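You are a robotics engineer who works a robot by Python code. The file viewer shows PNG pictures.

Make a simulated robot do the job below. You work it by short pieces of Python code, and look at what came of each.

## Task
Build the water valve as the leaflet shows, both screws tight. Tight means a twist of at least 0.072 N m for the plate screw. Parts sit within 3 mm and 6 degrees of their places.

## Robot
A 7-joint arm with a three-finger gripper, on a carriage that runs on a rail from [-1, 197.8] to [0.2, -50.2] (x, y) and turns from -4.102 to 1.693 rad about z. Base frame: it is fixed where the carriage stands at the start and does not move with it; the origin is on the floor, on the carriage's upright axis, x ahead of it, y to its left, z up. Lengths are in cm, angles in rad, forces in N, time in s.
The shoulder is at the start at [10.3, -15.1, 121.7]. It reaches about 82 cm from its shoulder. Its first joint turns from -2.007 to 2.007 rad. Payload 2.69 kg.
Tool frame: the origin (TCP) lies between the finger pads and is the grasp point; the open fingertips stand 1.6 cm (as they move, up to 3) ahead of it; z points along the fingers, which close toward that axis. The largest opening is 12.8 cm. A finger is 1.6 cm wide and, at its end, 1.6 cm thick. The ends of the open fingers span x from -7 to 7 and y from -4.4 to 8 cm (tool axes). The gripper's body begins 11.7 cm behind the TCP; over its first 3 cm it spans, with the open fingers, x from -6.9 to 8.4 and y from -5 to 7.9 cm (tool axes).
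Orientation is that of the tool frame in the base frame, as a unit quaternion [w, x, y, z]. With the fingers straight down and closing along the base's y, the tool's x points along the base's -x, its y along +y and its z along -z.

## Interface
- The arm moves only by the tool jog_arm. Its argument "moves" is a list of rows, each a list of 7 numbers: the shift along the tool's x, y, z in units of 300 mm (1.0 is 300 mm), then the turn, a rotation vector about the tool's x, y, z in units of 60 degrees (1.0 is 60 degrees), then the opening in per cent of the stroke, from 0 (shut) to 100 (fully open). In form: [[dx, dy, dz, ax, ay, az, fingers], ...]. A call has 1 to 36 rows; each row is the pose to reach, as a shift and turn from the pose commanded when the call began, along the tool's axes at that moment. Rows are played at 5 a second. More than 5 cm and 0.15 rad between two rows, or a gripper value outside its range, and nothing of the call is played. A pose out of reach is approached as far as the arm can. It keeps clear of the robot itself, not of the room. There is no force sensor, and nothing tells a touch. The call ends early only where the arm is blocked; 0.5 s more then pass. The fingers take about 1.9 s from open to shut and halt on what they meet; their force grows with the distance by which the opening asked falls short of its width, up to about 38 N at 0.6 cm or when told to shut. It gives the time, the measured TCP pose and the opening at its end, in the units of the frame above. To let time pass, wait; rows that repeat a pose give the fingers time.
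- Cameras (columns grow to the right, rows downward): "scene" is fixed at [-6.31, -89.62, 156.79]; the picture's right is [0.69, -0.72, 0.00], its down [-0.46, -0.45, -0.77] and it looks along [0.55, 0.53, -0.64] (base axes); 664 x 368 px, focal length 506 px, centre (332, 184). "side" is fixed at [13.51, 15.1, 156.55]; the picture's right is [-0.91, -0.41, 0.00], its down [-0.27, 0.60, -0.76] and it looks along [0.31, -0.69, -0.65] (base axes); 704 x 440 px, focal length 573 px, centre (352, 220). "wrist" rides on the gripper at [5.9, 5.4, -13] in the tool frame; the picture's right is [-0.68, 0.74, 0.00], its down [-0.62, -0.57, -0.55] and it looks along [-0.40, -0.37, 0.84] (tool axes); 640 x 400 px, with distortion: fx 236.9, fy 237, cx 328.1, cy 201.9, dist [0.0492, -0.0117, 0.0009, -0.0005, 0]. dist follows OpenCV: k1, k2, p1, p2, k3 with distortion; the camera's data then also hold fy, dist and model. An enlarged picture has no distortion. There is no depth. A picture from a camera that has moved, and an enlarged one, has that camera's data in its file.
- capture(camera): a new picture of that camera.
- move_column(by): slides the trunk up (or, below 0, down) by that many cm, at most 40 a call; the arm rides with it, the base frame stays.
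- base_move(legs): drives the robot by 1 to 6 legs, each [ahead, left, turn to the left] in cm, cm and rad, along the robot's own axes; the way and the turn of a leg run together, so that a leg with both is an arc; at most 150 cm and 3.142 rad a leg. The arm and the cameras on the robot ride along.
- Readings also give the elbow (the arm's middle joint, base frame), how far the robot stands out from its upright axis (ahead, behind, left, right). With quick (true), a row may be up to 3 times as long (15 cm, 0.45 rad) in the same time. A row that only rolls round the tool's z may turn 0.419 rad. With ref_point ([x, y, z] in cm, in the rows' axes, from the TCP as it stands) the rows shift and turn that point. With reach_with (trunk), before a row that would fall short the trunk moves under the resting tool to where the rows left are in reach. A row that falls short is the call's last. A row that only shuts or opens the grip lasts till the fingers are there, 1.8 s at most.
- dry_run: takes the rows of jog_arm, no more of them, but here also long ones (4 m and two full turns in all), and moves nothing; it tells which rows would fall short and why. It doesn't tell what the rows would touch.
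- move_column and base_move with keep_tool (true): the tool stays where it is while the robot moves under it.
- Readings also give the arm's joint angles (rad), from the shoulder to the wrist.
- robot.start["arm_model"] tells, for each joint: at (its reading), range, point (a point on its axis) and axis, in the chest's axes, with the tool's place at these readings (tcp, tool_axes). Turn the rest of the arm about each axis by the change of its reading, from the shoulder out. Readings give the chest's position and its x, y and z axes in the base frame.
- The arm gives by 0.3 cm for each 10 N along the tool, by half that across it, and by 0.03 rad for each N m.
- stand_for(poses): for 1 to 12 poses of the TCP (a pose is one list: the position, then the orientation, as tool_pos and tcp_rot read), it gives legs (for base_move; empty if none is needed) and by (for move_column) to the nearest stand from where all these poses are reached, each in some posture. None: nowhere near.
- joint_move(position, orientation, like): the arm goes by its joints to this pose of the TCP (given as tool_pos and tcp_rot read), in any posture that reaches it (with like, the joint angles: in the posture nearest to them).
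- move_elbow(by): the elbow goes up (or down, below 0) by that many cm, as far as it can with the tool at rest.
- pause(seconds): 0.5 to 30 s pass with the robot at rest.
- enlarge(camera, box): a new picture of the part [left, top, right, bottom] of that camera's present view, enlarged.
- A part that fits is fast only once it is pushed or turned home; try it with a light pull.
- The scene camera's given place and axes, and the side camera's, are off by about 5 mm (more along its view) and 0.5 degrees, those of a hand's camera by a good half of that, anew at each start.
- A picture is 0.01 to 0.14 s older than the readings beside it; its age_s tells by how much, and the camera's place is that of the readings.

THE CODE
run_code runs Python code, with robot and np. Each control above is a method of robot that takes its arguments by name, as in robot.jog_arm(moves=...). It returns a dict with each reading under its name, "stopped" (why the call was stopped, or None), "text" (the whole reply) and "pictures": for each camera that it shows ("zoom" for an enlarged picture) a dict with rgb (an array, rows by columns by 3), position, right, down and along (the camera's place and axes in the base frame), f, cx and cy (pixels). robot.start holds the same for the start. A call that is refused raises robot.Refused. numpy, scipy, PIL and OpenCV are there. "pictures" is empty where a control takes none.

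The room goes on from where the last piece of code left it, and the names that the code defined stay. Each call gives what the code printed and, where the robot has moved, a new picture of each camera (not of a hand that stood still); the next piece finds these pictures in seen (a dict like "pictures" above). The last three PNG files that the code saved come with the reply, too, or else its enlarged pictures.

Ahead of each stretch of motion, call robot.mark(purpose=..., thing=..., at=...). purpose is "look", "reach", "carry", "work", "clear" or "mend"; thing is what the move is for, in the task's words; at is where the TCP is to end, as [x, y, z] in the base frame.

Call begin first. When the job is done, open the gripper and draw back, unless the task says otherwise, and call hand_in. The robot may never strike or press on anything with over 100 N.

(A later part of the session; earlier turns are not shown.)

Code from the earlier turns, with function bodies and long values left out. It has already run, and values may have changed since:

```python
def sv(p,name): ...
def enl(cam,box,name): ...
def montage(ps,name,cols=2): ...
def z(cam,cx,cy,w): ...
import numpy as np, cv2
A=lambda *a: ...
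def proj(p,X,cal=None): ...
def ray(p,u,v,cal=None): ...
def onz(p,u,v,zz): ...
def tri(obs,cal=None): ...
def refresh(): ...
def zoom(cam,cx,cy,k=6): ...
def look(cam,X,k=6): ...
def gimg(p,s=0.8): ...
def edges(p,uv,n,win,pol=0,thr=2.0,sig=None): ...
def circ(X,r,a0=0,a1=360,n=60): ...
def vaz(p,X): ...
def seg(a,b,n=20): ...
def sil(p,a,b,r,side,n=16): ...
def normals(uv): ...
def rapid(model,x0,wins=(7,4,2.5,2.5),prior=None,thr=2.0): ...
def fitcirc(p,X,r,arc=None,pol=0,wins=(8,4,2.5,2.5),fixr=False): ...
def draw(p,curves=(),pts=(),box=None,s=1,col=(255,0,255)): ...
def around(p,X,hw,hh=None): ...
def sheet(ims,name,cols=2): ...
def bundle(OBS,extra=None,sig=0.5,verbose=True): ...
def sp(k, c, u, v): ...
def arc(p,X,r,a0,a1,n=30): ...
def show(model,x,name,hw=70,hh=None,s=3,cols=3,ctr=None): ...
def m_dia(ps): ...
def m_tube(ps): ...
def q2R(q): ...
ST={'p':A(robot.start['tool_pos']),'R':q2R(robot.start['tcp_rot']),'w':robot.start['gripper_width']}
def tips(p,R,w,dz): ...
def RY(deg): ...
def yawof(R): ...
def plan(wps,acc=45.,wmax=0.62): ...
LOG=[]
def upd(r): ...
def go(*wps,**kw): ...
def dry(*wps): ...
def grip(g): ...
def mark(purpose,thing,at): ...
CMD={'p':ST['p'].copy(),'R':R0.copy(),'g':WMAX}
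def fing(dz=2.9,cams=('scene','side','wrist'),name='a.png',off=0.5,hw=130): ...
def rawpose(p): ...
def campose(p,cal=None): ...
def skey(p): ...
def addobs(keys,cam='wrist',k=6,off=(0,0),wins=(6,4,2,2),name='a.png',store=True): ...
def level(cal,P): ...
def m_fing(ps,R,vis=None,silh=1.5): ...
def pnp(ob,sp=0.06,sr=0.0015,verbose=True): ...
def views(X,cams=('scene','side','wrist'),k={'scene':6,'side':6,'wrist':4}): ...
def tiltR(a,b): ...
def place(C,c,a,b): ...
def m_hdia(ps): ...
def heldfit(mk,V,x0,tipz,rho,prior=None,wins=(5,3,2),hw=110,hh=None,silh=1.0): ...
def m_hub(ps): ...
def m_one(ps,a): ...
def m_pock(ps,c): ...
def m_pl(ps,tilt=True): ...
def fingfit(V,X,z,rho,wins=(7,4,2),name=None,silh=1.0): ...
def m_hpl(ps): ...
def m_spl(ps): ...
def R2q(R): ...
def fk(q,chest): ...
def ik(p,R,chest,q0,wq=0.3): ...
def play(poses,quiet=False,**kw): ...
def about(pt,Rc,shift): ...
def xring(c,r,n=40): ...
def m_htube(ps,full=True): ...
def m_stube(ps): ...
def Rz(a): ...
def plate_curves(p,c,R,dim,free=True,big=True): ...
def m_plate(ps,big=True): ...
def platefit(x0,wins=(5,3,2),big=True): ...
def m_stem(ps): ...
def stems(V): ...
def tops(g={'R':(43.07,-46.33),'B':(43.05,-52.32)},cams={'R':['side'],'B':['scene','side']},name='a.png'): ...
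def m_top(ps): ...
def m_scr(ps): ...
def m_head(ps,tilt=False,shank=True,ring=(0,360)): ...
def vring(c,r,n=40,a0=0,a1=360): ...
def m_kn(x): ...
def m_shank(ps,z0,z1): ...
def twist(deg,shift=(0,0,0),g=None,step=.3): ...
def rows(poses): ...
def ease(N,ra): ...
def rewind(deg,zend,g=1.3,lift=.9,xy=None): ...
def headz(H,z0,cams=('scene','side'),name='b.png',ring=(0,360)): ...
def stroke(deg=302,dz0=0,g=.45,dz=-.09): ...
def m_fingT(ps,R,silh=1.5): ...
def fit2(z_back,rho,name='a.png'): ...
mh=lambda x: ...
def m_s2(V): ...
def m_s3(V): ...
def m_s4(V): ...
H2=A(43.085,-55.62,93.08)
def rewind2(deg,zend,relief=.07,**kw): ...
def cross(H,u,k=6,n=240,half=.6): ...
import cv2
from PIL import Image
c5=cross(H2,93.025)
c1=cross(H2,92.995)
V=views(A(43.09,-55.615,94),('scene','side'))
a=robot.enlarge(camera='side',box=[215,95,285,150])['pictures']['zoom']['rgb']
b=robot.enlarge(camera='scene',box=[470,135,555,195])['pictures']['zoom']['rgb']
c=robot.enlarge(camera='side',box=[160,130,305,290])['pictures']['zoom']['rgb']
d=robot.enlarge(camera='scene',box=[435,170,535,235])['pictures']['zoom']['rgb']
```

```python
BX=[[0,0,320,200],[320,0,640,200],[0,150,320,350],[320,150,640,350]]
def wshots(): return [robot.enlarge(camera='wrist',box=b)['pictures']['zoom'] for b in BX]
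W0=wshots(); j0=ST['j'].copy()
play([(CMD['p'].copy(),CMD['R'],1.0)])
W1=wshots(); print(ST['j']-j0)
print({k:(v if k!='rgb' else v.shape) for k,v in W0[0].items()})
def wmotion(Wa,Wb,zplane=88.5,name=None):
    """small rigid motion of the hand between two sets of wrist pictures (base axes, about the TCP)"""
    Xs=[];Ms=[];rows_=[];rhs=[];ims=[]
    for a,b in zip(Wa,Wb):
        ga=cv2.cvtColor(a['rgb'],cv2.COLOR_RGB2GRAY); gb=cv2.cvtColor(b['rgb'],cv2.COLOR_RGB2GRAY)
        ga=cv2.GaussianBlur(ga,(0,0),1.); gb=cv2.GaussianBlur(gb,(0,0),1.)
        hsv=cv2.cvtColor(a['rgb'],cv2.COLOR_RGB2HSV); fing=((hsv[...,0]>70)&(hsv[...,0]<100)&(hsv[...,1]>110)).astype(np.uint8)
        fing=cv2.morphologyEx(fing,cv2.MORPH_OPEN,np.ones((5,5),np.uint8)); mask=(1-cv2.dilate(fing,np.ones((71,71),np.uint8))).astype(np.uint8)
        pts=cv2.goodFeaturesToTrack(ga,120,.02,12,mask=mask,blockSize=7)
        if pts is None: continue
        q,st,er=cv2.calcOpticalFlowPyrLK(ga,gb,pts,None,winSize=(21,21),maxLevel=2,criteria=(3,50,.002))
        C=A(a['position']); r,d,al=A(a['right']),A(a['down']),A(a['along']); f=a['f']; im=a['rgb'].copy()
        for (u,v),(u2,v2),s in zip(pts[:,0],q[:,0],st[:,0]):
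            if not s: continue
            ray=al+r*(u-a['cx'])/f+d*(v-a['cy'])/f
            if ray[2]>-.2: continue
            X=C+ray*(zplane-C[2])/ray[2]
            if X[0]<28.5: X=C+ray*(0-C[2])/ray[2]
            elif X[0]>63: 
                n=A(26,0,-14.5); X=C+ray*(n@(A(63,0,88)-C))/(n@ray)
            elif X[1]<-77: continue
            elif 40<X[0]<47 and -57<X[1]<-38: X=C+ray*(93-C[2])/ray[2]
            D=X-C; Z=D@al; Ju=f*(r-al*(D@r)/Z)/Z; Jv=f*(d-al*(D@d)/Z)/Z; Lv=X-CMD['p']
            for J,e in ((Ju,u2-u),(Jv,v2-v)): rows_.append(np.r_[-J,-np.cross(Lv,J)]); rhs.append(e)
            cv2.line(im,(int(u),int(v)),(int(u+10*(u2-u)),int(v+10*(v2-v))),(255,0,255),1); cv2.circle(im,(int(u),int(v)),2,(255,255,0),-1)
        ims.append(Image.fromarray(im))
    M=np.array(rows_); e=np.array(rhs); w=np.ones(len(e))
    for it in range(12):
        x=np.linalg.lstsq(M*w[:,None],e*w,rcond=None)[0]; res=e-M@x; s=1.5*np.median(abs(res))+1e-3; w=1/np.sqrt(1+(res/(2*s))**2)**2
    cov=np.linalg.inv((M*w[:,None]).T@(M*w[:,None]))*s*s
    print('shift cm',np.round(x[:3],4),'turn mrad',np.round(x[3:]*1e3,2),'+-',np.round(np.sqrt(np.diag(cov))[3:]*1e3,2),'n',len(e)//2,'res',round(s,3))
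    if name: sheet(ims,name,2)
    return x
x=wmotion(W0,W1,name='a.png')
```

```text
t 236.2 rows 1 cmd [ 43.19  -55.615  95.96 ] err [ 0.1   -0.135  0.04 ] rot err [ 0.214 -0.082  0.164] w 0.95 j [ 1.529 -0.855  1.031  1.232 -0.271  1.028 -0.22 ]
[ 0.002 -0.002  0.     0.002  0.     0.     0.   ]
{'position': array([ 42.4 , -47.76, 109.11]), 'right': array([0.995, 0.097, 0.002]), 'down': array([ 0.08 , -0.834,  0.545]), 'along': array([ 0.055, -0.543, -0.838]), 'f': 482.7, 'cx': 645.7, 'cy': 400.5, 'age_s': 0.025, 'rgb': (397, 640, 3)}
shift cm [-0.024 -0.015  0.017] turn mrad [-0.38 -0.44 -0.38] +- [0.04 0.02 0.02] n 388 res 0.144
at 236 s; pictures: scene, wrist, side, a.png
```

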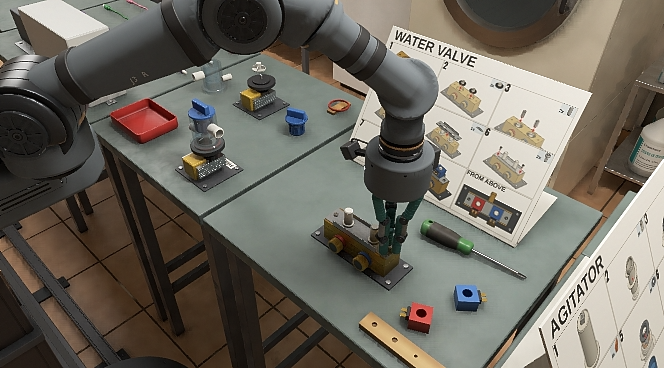

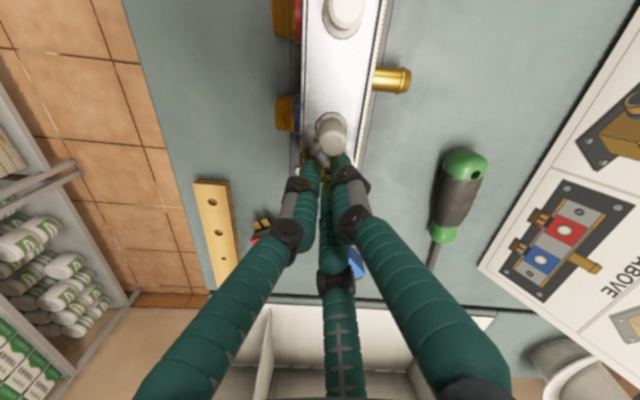

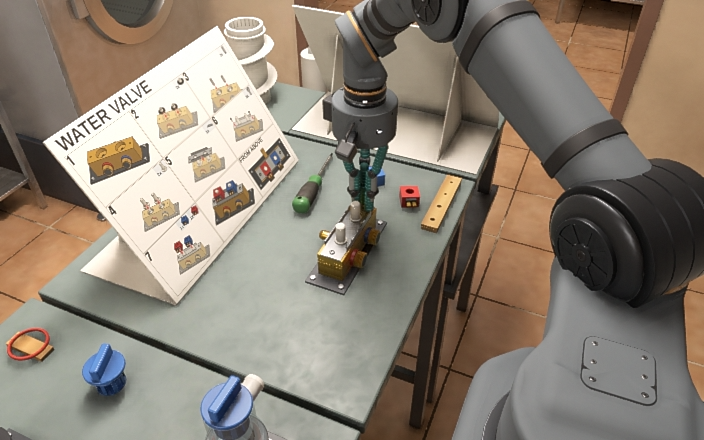

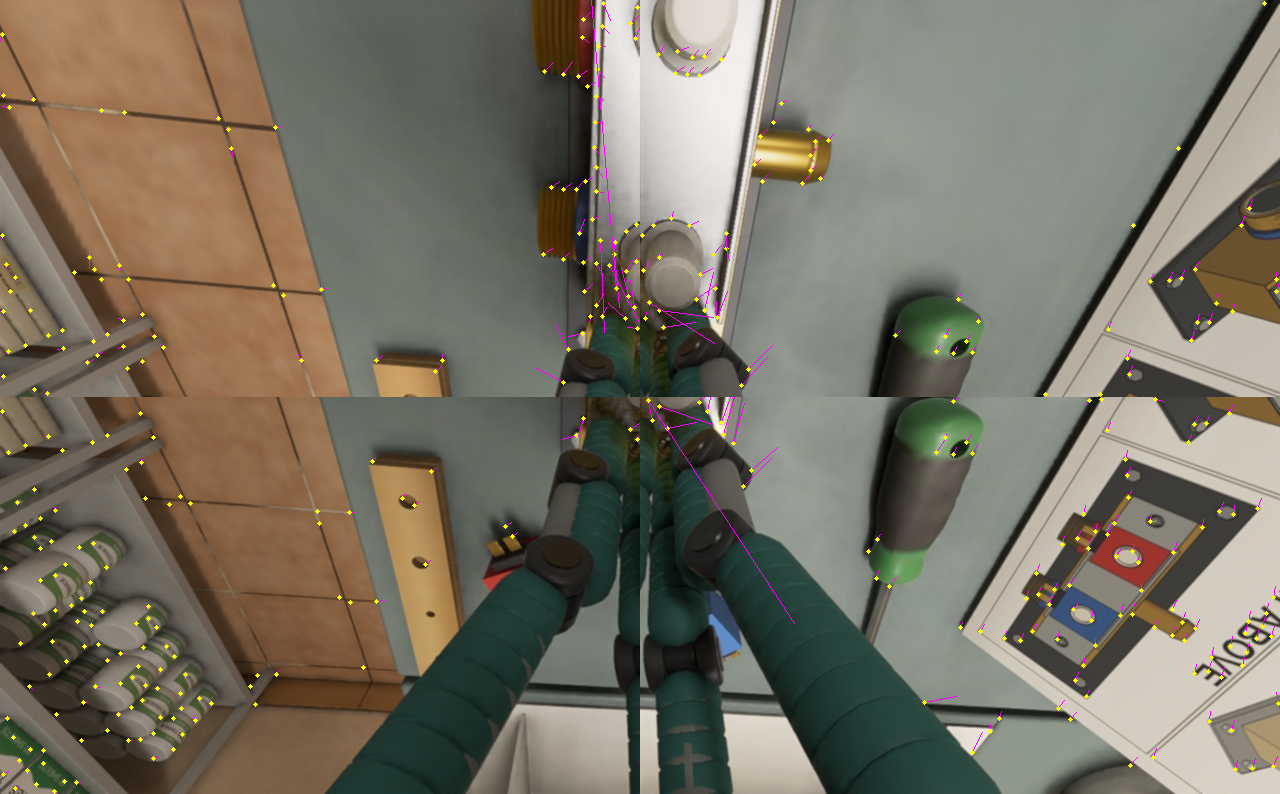

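```python
ca=cross(H2,93.025)
c=CMD['p']+A(-.01,0,-.1)
play([(c,CMD['R'],1.0),(c,CMD['R'],0.0)],quiet=True)
V=views(A(43.09,-55.615,94),('scene','side')); xf=fingfit(V,A(43.09,-55.615),93.22,1.23); print(ST['w'])
cb=cross(H2,93.025)
play(twist(60,shift=(0,0,-.03),step=.2))
cc=cross(H2,93.025)
Image.fromarray(np.hstack([ca,cb,cc])).resize((1440,480)).save('a.png')
```

```text
fingers [ 43.094 -55.624  93.265   1.189  -0.   ] 0.32 0.59 vs cmd [-0.086 -0.009 -2.595]
0.85
t 239.0 rows 8 cmd [ 43.18  -55.615  95.83 ] err [ 0.13  -0.125  0.07 ] rot err [ 0.322 -0.034  0.232] w 0.85 j [ 1.508 -0.829  1.028  1.241 -0.269  1.025  0.819]
at 239 s; pictures: scene, wrist, side, a.png
```

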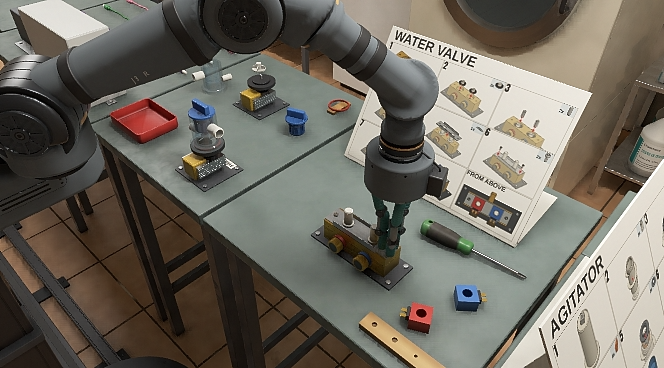

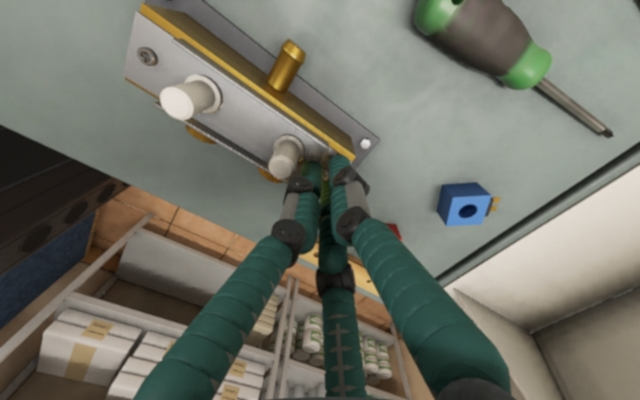

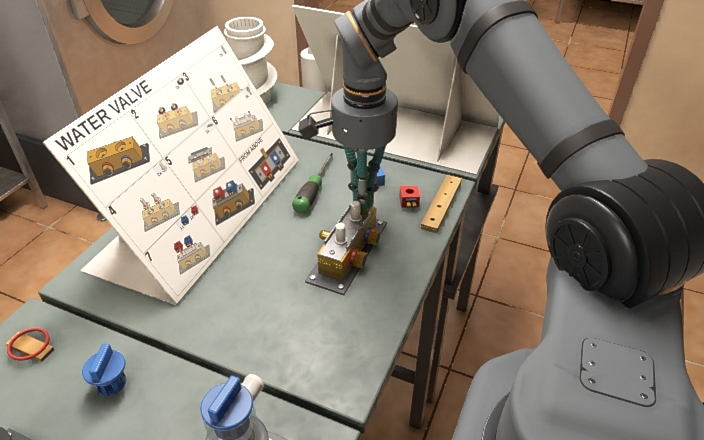

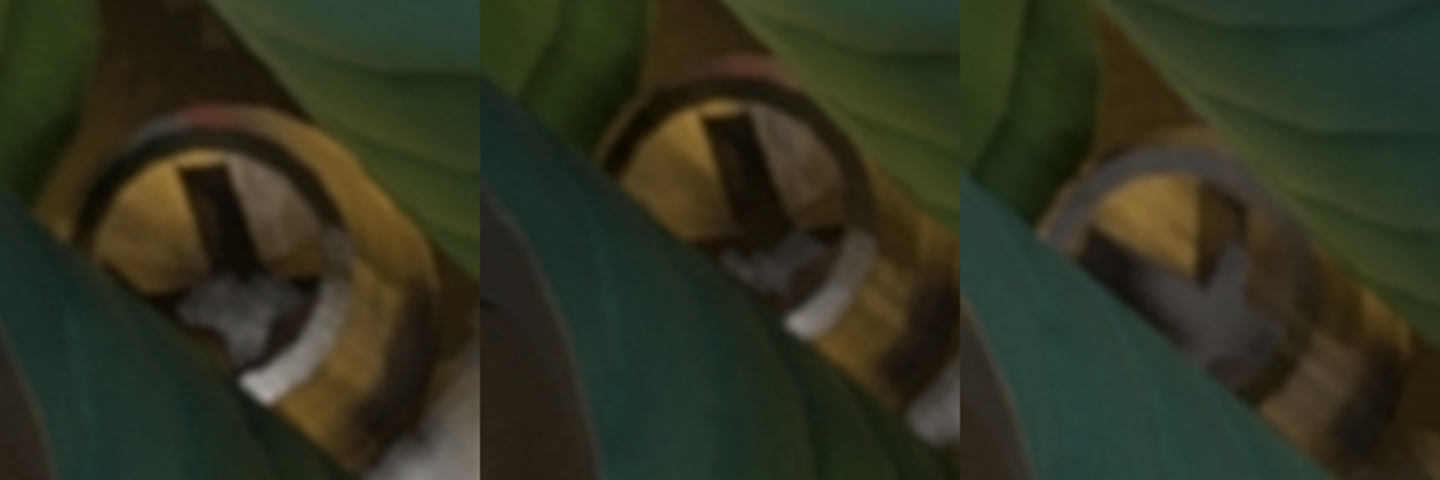

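```python
Wa=wshots(); z0=CMD['p'][2]
V=views(A(43.09,-55.615,94),('scene','side')); xf=fingfit(V,A(43.09,-55.615),93.26,1.2)
c=CMD['p'].copy()
play([(c+A(0,0,.25),CMD['R'],0.),(c+A(0,0,.45),CMD['R'],0.)])
Wb=wshots(); x=wmotion(Wa,Wb)
V=views(A(43.09,-55.615,94),('scene','side')); xf=fingfit(V,A(43.09,-55.615),93.26+x[2],ST['w']/2+.77,name='a.png')
```

```text
fingers [ 43.086 -55.621  93.241   1.177  -0.003] 0.27 0.71 vs cmd [-0.094 -0.006 -2.589]
t 239.6 rows 2 cmd [ 43.18  -55.615  96.28 ] err [ 0.14  -0.135 -0.38 ] rot err [0.59  0.183 0.143] w 0.85 j [ 1.506 -0.827  1.025  1.244 -0.269  1.028  0.82 ]
shift cm [ 0.022 -0.013 -0.008] turn mrad [ 2.54  3.18 -3.8 ] +- [0.23 0.11 0.15] n 243 res 0.657
fingers [ 43.091 -55.628  93.24    1.174   0.006] 0.26 0.68 vs cmd [-0.089 -0.013 -3.04 ]
at 240 s; pictures: scene, wrist, side, a.png
```

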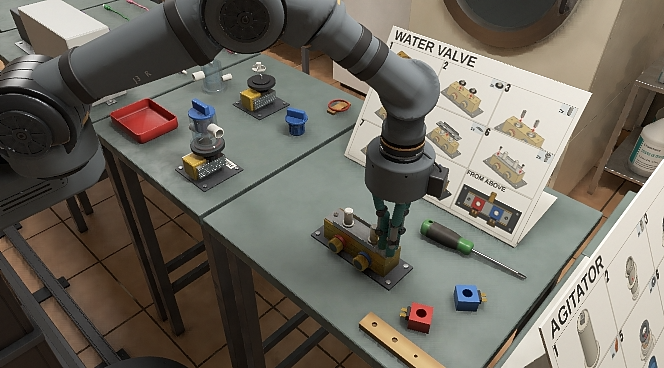

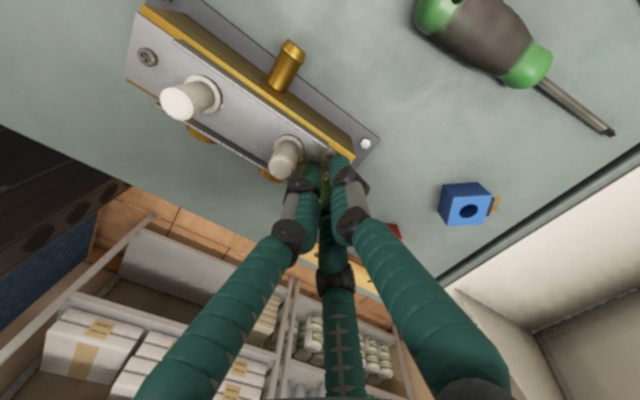

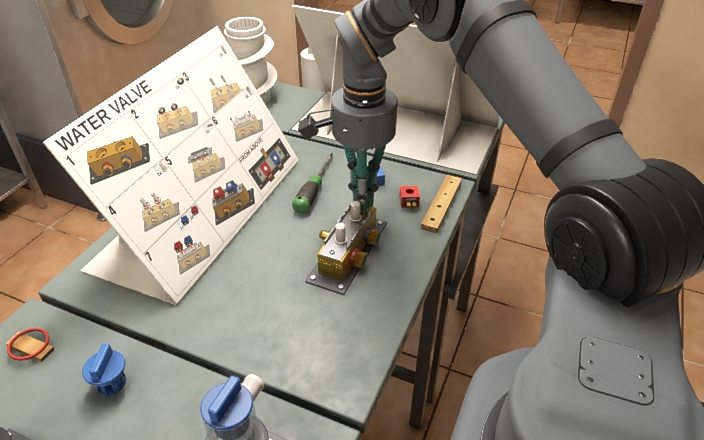

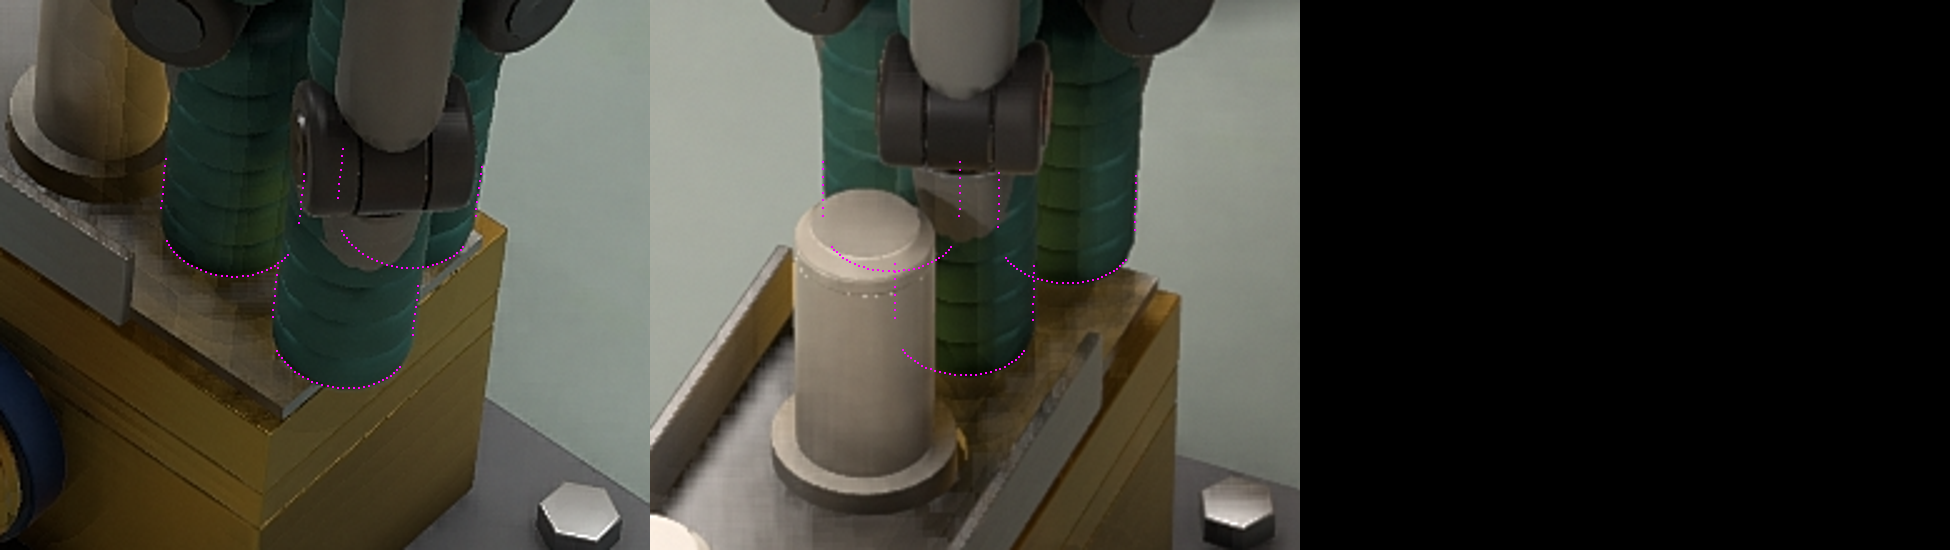

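```python
c=CMD['p'].copy()
play([(c+A(0,0,.18),CMD['R'],0.),(c+A(0,0,.37),CMD['R'],0.)])
Wc=wshots(); x=wmotion(Wb,Wc)
V=views(A(43.09,-55.615,94),('scene','side')); xf=fingfit(V,A(43.09,-55.615),93.24+x[2],ST['w']/2+.76,name='a.png')
```

```text
t 240.3 rows 2 cmd [ 43.18  -55.615  96.65 ] err [ 0.14  -0.145 -0.74 ] rot err [ 0.607  0.344 -0.018] w 0.85 j [ 1.506 -0.827  1.021  1.248 -0.269  1.028  0.822]
shift cm [ 0.01  -0.009  0.004] turn mrad [ 1.05  2.31 -0.3 ] +- [0.09 0.05 0.05] n 256 res 0.253
fingers [ 43.09  -55.63   93.248   1.176   0.005] 0.24 0.68 vs cmd [-0.09  -0.015 -3.402]
at 240 s; pictures: scene, wrist, side, a.png
```

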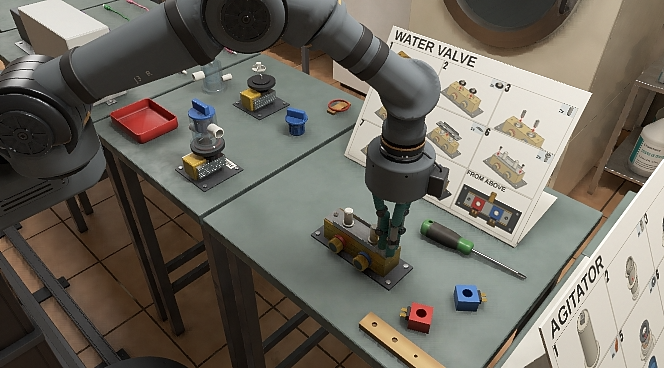

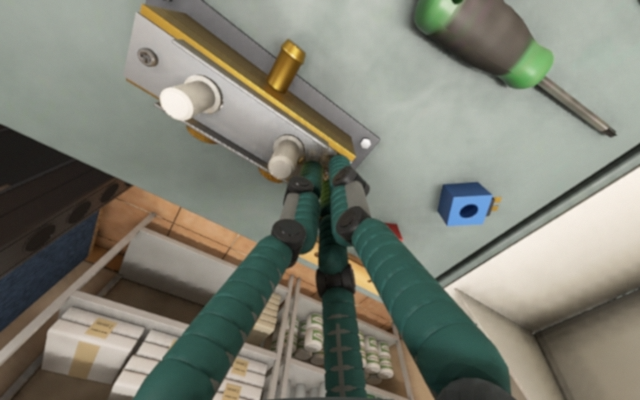

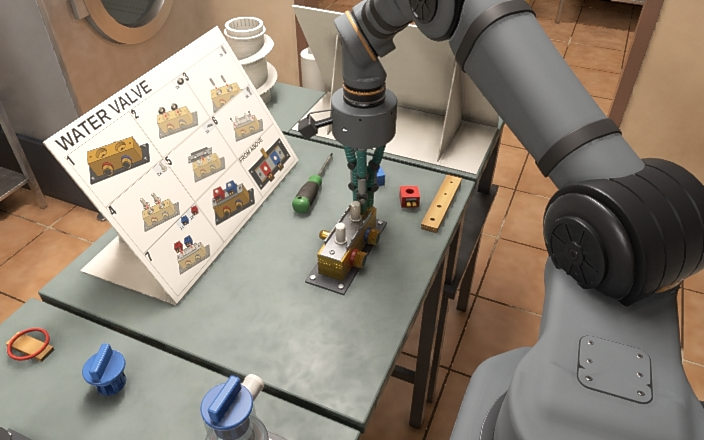

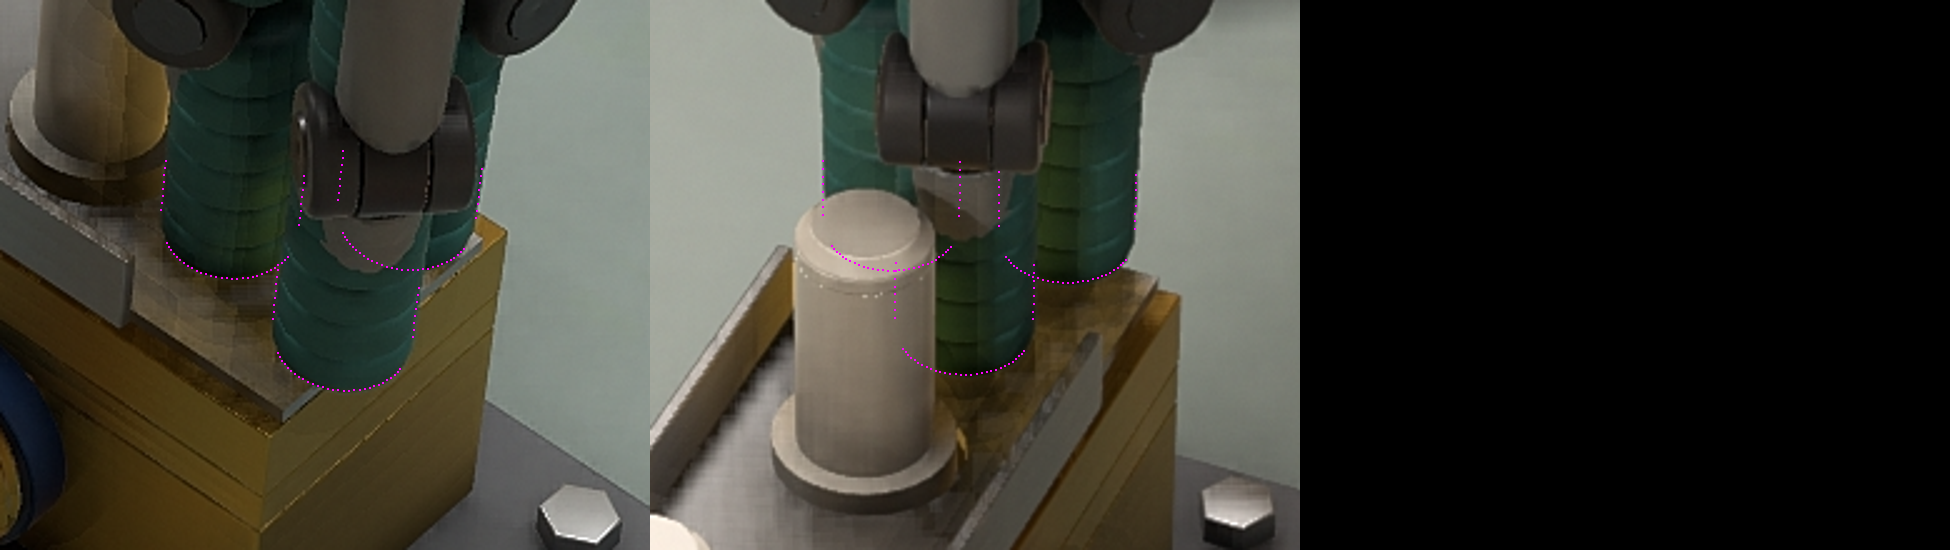

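```python
c=A(43.18,-55.615,95.95)
play([(c+A(0,0,.3),CMD['R'],0.),(c,CMD['R'],0.),(c,CMD['R'],1.2)],quiet=True)
CR=A(43.15,-43.22); H1=A(43.035,-43.223,93.06)
mark('reach','first screw',A(*CR,95.97))
R0=CMD['R']; R1=RY(35)
go(dict(p=c+A(0,0,1.2),v=6,b=.5),dict(p=A(43.18,-55.3,100.6),R=RY(-75),v=10,b=1.2),dict(p=A(43.15,-43.5,100.6),R=RY(30),v=14,b=1.2),dict(p=A(*CR,97.3),R=R1,v=8,b=.3),dict(p=A(*CR,96.9),R=R1,v=3),wmax=1.4)
V=views(H1+A(0,0,1.2),('scene','side')); xf=fingfit(V,H1,94.18,1.4,name='a.png'); y=headz(H1,93.055)
```

```text
Traceback (most recent call last):
  File "code113", line 6, in <module>
    go(dict(p=c+A(0,0,1.2),v=6,b=.5),dict(p=A(43.18,-55.3,100.6),R=RY(-75),v=10,b=1.2),dict(p=A(43.15,-43.5,100.6),R=RY(30),v=14,b=1.2),dict(p=A(*CR,97.3),R=R1,v=8,b=.3),dict(p=A(*CR,96.9),R=R1,v=3),wmax=1.4)
    ~~^^^^^^^^^^^^^^^^^^^^^^^^^^^^^^^^^^^^^^^^^^^^^^^^^^^^^^^^^^^^^^^^^^^^^^^^^^^^^^^^^^^^^^^^^^^^^^^^^^^^^^^^^^^^^^^^^^^^^^^^^^^^^^^^^^^^^^^^^^^^^^^^^^^^^^^^^^^^^^^^^^^^^^^^^^^^^^^^^^^^^^^^^^^^^^^^^^^^^^^^^^
  File "code35", line 9, in play
    r=robot.jog_arm(moves=rw,**kw); CMD.update(p=ch[-1][0].copy(),R=ch[-1][1].copy(),g=ch[-1][2]); upd(r)
Refused: row 3 steps farther than a row can; nothing moved
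at 242 s; pictures: scene, wrist, side
```

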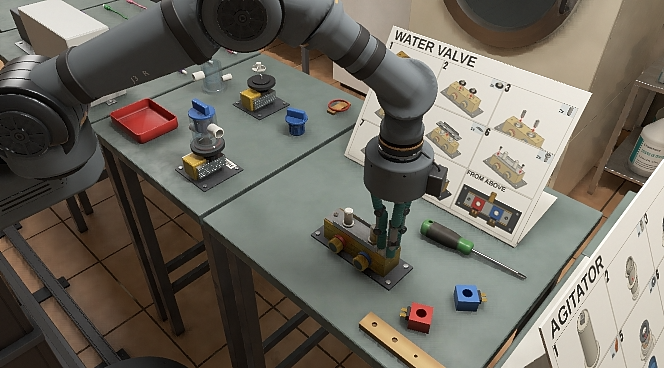

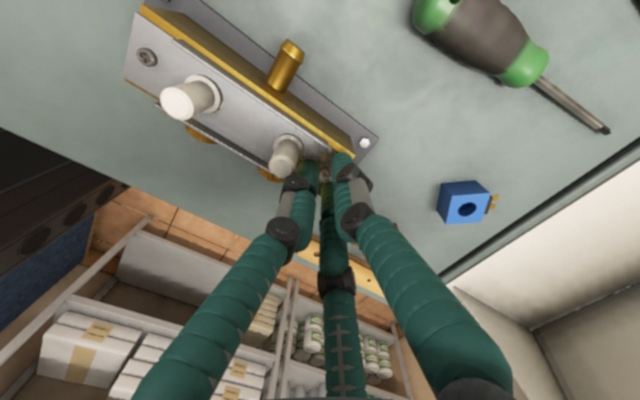

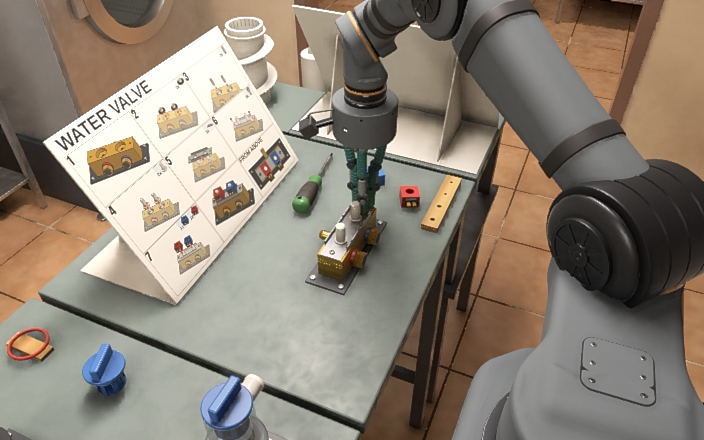

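```python
cB=cross(H2,93.025); yawB=yawof(CMD['R'])
go(dict(p=c+A(0,0,1.2),v=6,b=.5),dict(p=A(43.18,-55.3,100.6),R=RY(-75),v=10,b=1.2),dict(p=A(43.15,-43.5,100.6),R=RY(15),v=14,b=1.2),dict(p=A(*CR,97.3),R=R1,v=8,b=.3),dict(p=A(*CR,96.9),R=R1,v=3),wmax=.68)
V=views(H1+A(0,0,1.2),('scene','side')); xf=fingfit(V,H1,94.18,1.4,name='a.png'); y=headz(H1,93.055)
```

```text
t 247.9 rows 27 cmd [ 43.15 -43.22  96.9 ] err [ 0.12 -0.06  0.04] rot err [-0.032  0.159 -0.158] w 1.26 j [ 1.597 -1.183  0.843  1.623 -0.208  0.785  0.557]
fingers [ 43.062 -43.241  94.195   1.414   0.004] 0.17 0.75 vs cmd [-0.088 -0.021 -2.705]
head underside [ 43.034 -43.224  93.061] 0.32 0.53
at 248 s; pictures: scene, wrist, side, a.png, b.png
```

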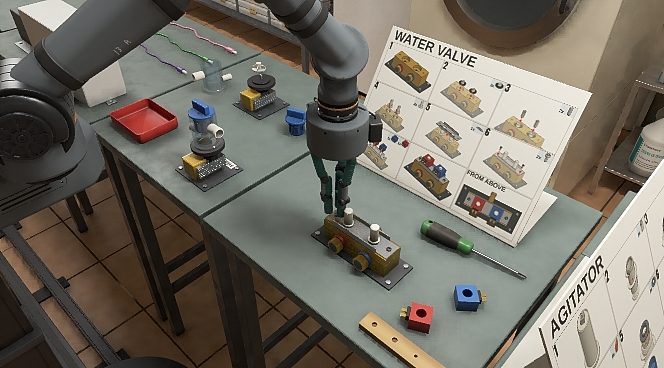

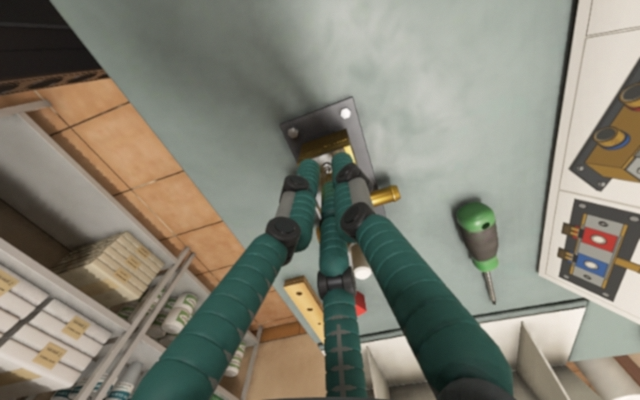

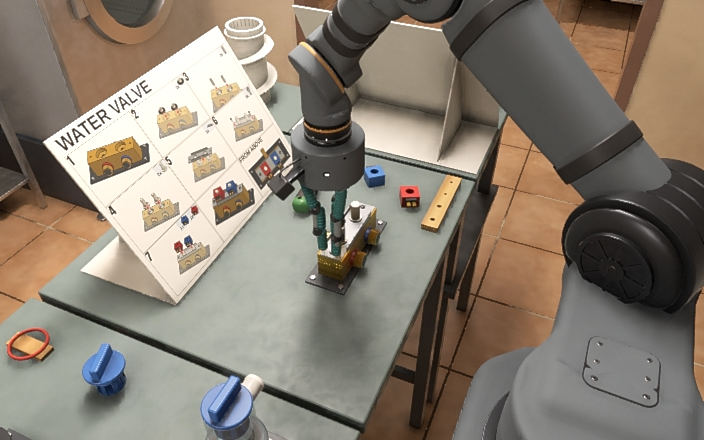

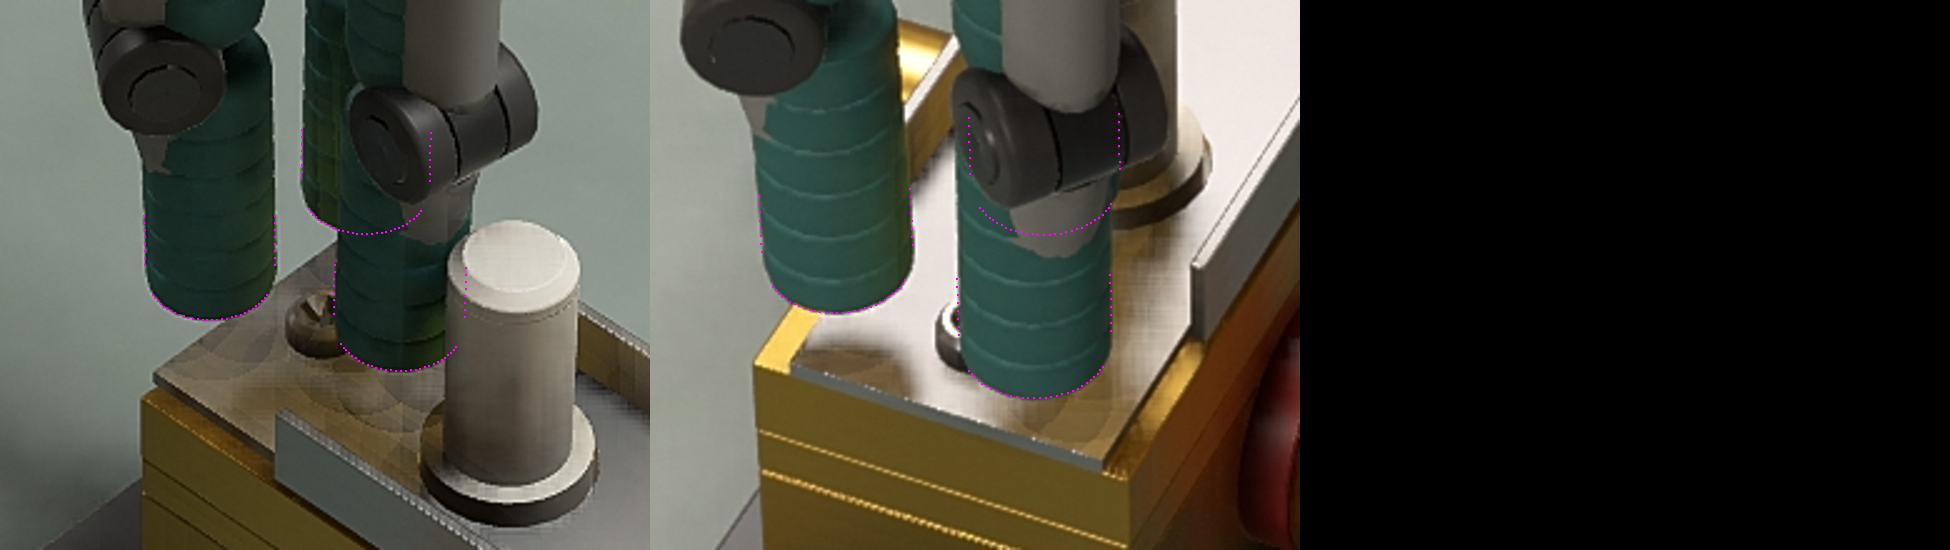

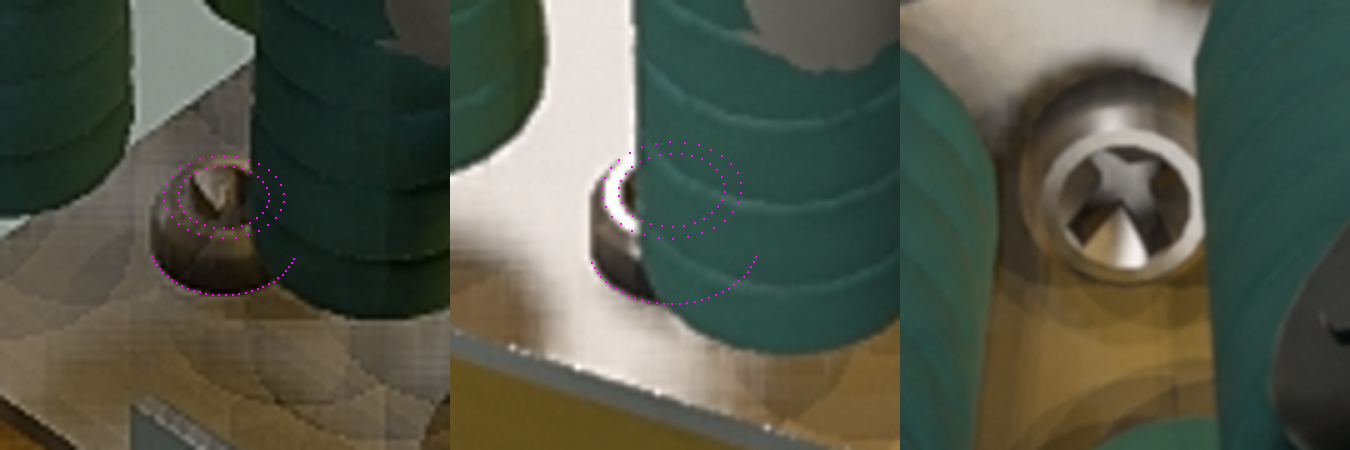

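```python
print(yawof(CMD['R']),yawof(ST['R']),yawof(R1),yawB,yawof(RY(35)),yawof(RY(-75)),yawof(RY(15)))
print(ST['r']['text'])
print(CMD['R'])
```

```text
34.99999999999995 34.842372549998544 35.0 5.274103327569583e-16 35.0 -75.0 14.999999999999998
t: 247.9
tool_pos: [43.27, -43.28, 96.94]
tcp_rot: [-0.001, 0.553, 0.833, -0.001]
gripper_width: 1.26
joint angles: [1.597, -1.183, 0.843, 1.623, -0.208, 0.785, 0.557]
elbow: [27.49, -36.34, 141.01]
joints allow a turn about the tool's z of: [2.443, -3.491]
trunk travel left (down, up): [-86.1, 12.9]
robot x, y, heading: [0.03, -11.17, 0.002]
stands out: [49.8, 21.8, 229.9, 60.2]
chest position: [0.14, -11.11, 124.59]
chest axes: [[1.0, 0.0, 0.0], [0.0, 1.0, 0.0001], [0.0, -0.0001, 1.0]]
[[-0.391  0.921  0.   ]
 [ 0.921  0.391  0.   ]
 [ 0.     0.    -1.   ]]
at 248 s; pictures: none, as the robot has not moved
```

```python
R0=np.diag([-1.,1.,-1.]); print(yawof(CMD['R']))
ps=twist(-102,shift=(-.02,.015,-.05),step=.34); e=ps[-1][0]; Rr=ps[-1][1]; print(yawof(Rr))
ps+=[(A(e[0],e[1],e[2]+(95.95-e[2])*k),Rr,1.2) for k in (.35,.8,1)]
play(ps)
c0=cross(H1,93.057); V=views(H1+A(0,0,.8),('scene','side')); xf=fingfit(V,H1,93.25,1.4)
mark('work','first screw',A(e[0],e[1],95.88))
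play(stroke(77,g=0.,dz=-.04))
c1=cross(H1,93.04); y=headz(H1,93.04)
Image.fromarray(np.hstack([c0,c1])).resize((960,480)).save('a.png')
```

```text
-67.00000000000003
34.999999999999964
t 250.4 rows 11 cmd [ 43.13  -43.205  95.95 ] err [ 0.07  -0.095  0.12 ] rot err [0.109 0.034 0.022] w 1.26 j [ 1.593 -1.178  0.862  1.628 -0.194  0.759 -1.227]
fingers [ 43.013 -43.194  93.246   1.413   0.001] 0.16 0.82 vs cmd [-0.117  0.011 -2.704]
t 252.8 rows 7 cmd [ 43.13  -43.205  95.91 ] err [ 0.11  -0.115  0.12 ] rot err [0.164 0.428 0.057] w 0.84 j [ 1.588 -1.171  0.866  1.625 -0.197  0.764  0.117]
head underside [ 43.046 -43.218  93.039] 0.43 0.56
at 253 s; pictures: scene, wrist, side, b.png, a.png
```

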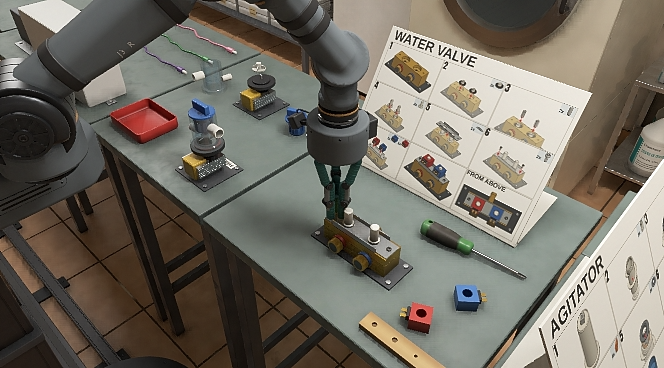

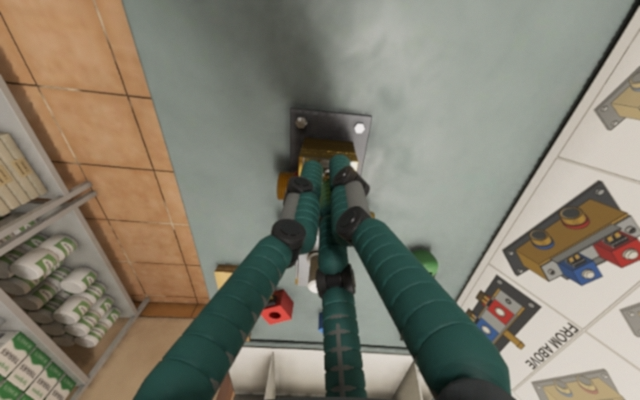

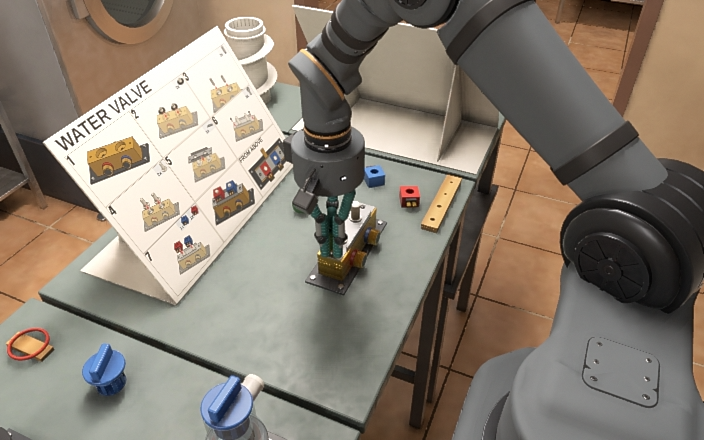

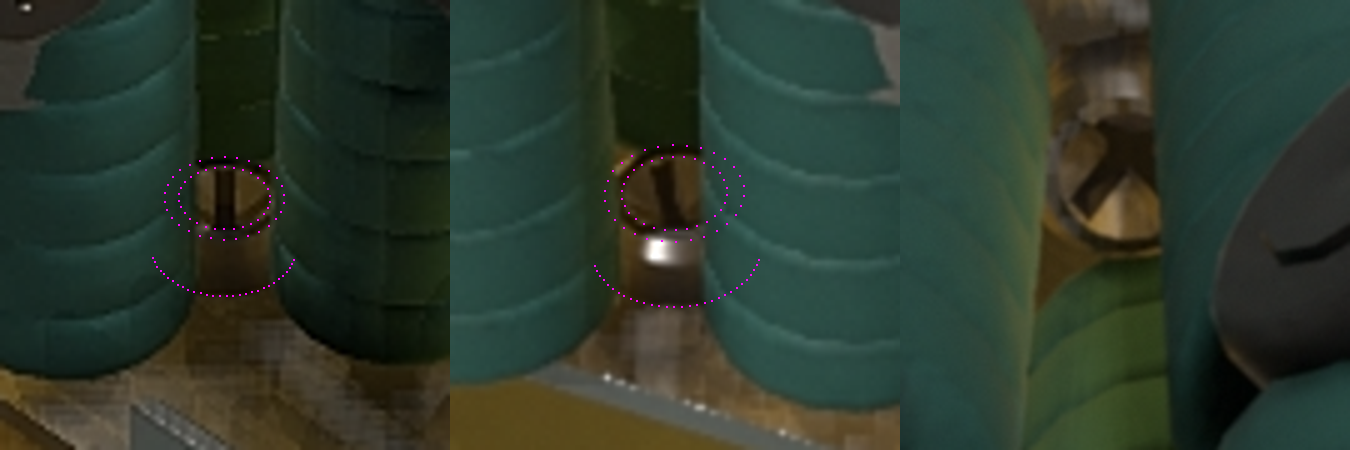

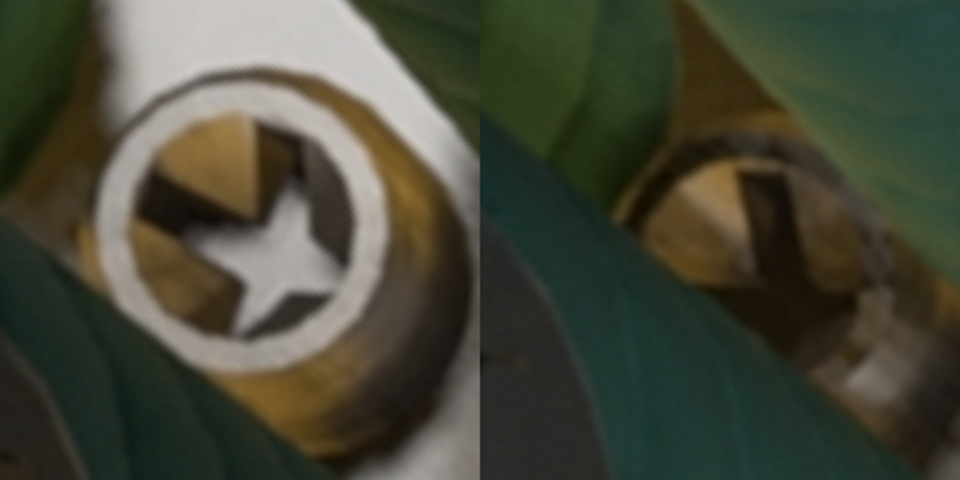

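```python
play(twist(60,shift=(0,0,-.04),step=.2))
c2=cross(H1,93.03)
Image.fromarray(np.hstack([c1,c2])).resize((960,480)).save('a.png')
V=views(H1+A(0,0,.8),('scene','side')); xf=fingfit(V,H1,93.25,1.2)
```

```text
t 254.6 rows 8 cmd [ 43.13  -43.205  95.87 ] err [ 0.18  -0.175  0.22 ] rot err [ 0.161 -0.017  0.232] w 0.84 j [ 1.604 -1.189  0.864  1.62  -0.195  0.766  1.161]
fingers [ 43.029 -43.225  93.254   1.179  -0.003] 0.23 0.72 vs cmd [-0.101 -0.02  -2.616]
at 255 s; pictures: scene, wrist, side, a.png
```

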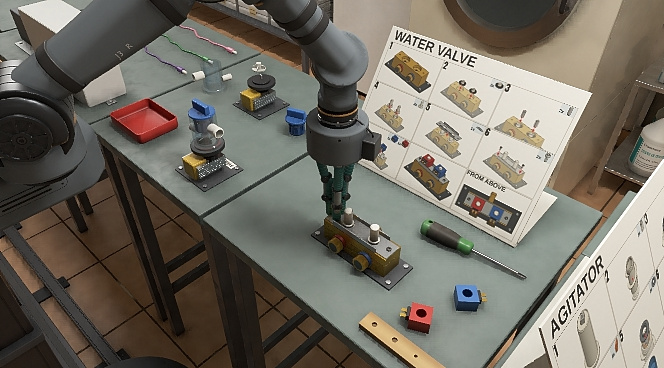

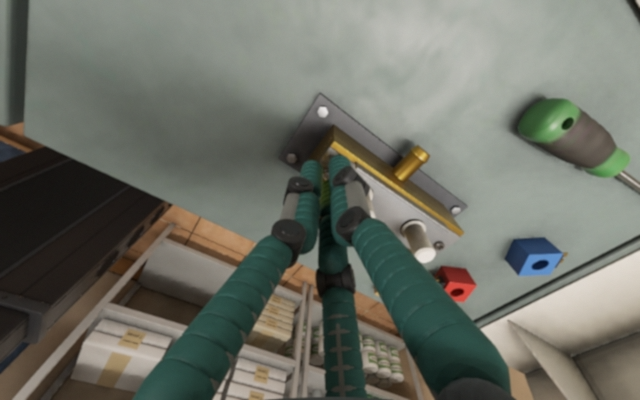

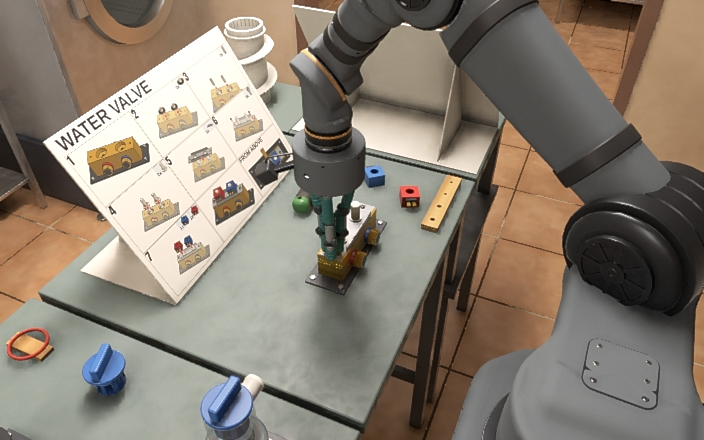

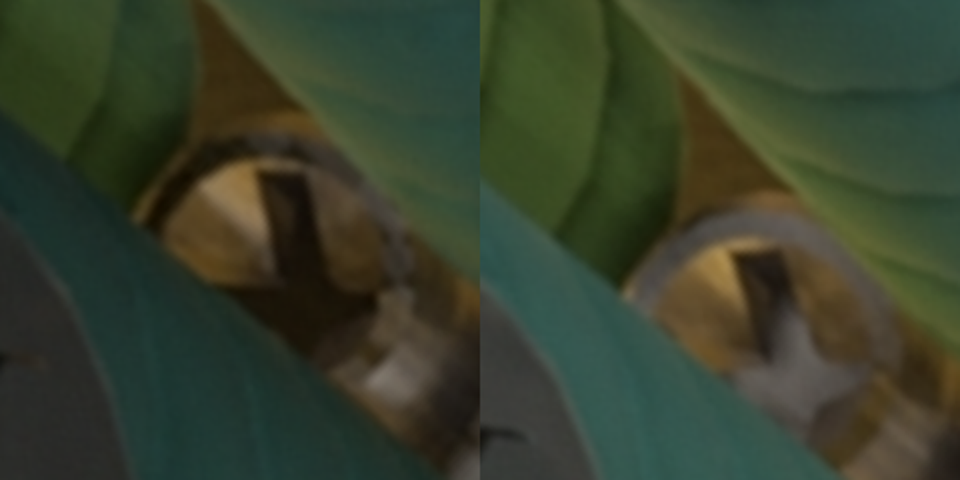

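```python
play(twist(60,shift=(0,0,-.02),step=.2))
c3=cross(H1,93.02); y=headz(H1,93.02)
Image.fromarray(np.hstack([c2,c3])).resize((960,480)).save('a.png')
```

```text
t 256.4 rows 8 cmd [ 43.13  -43.205  95.85 ] err [ 0.19  -0.175  0.24 ] rot err [0.113 0.018 0.19 ] w 0.84 j [ 1.614 -1.201  0.869  1.611 -0.197  0.77   2.208]
head underside [ 43.056 -43.226  93.024] 0.46 0.57
at 256 s; pictures: scene, wrist, side, b.png, a.png
```

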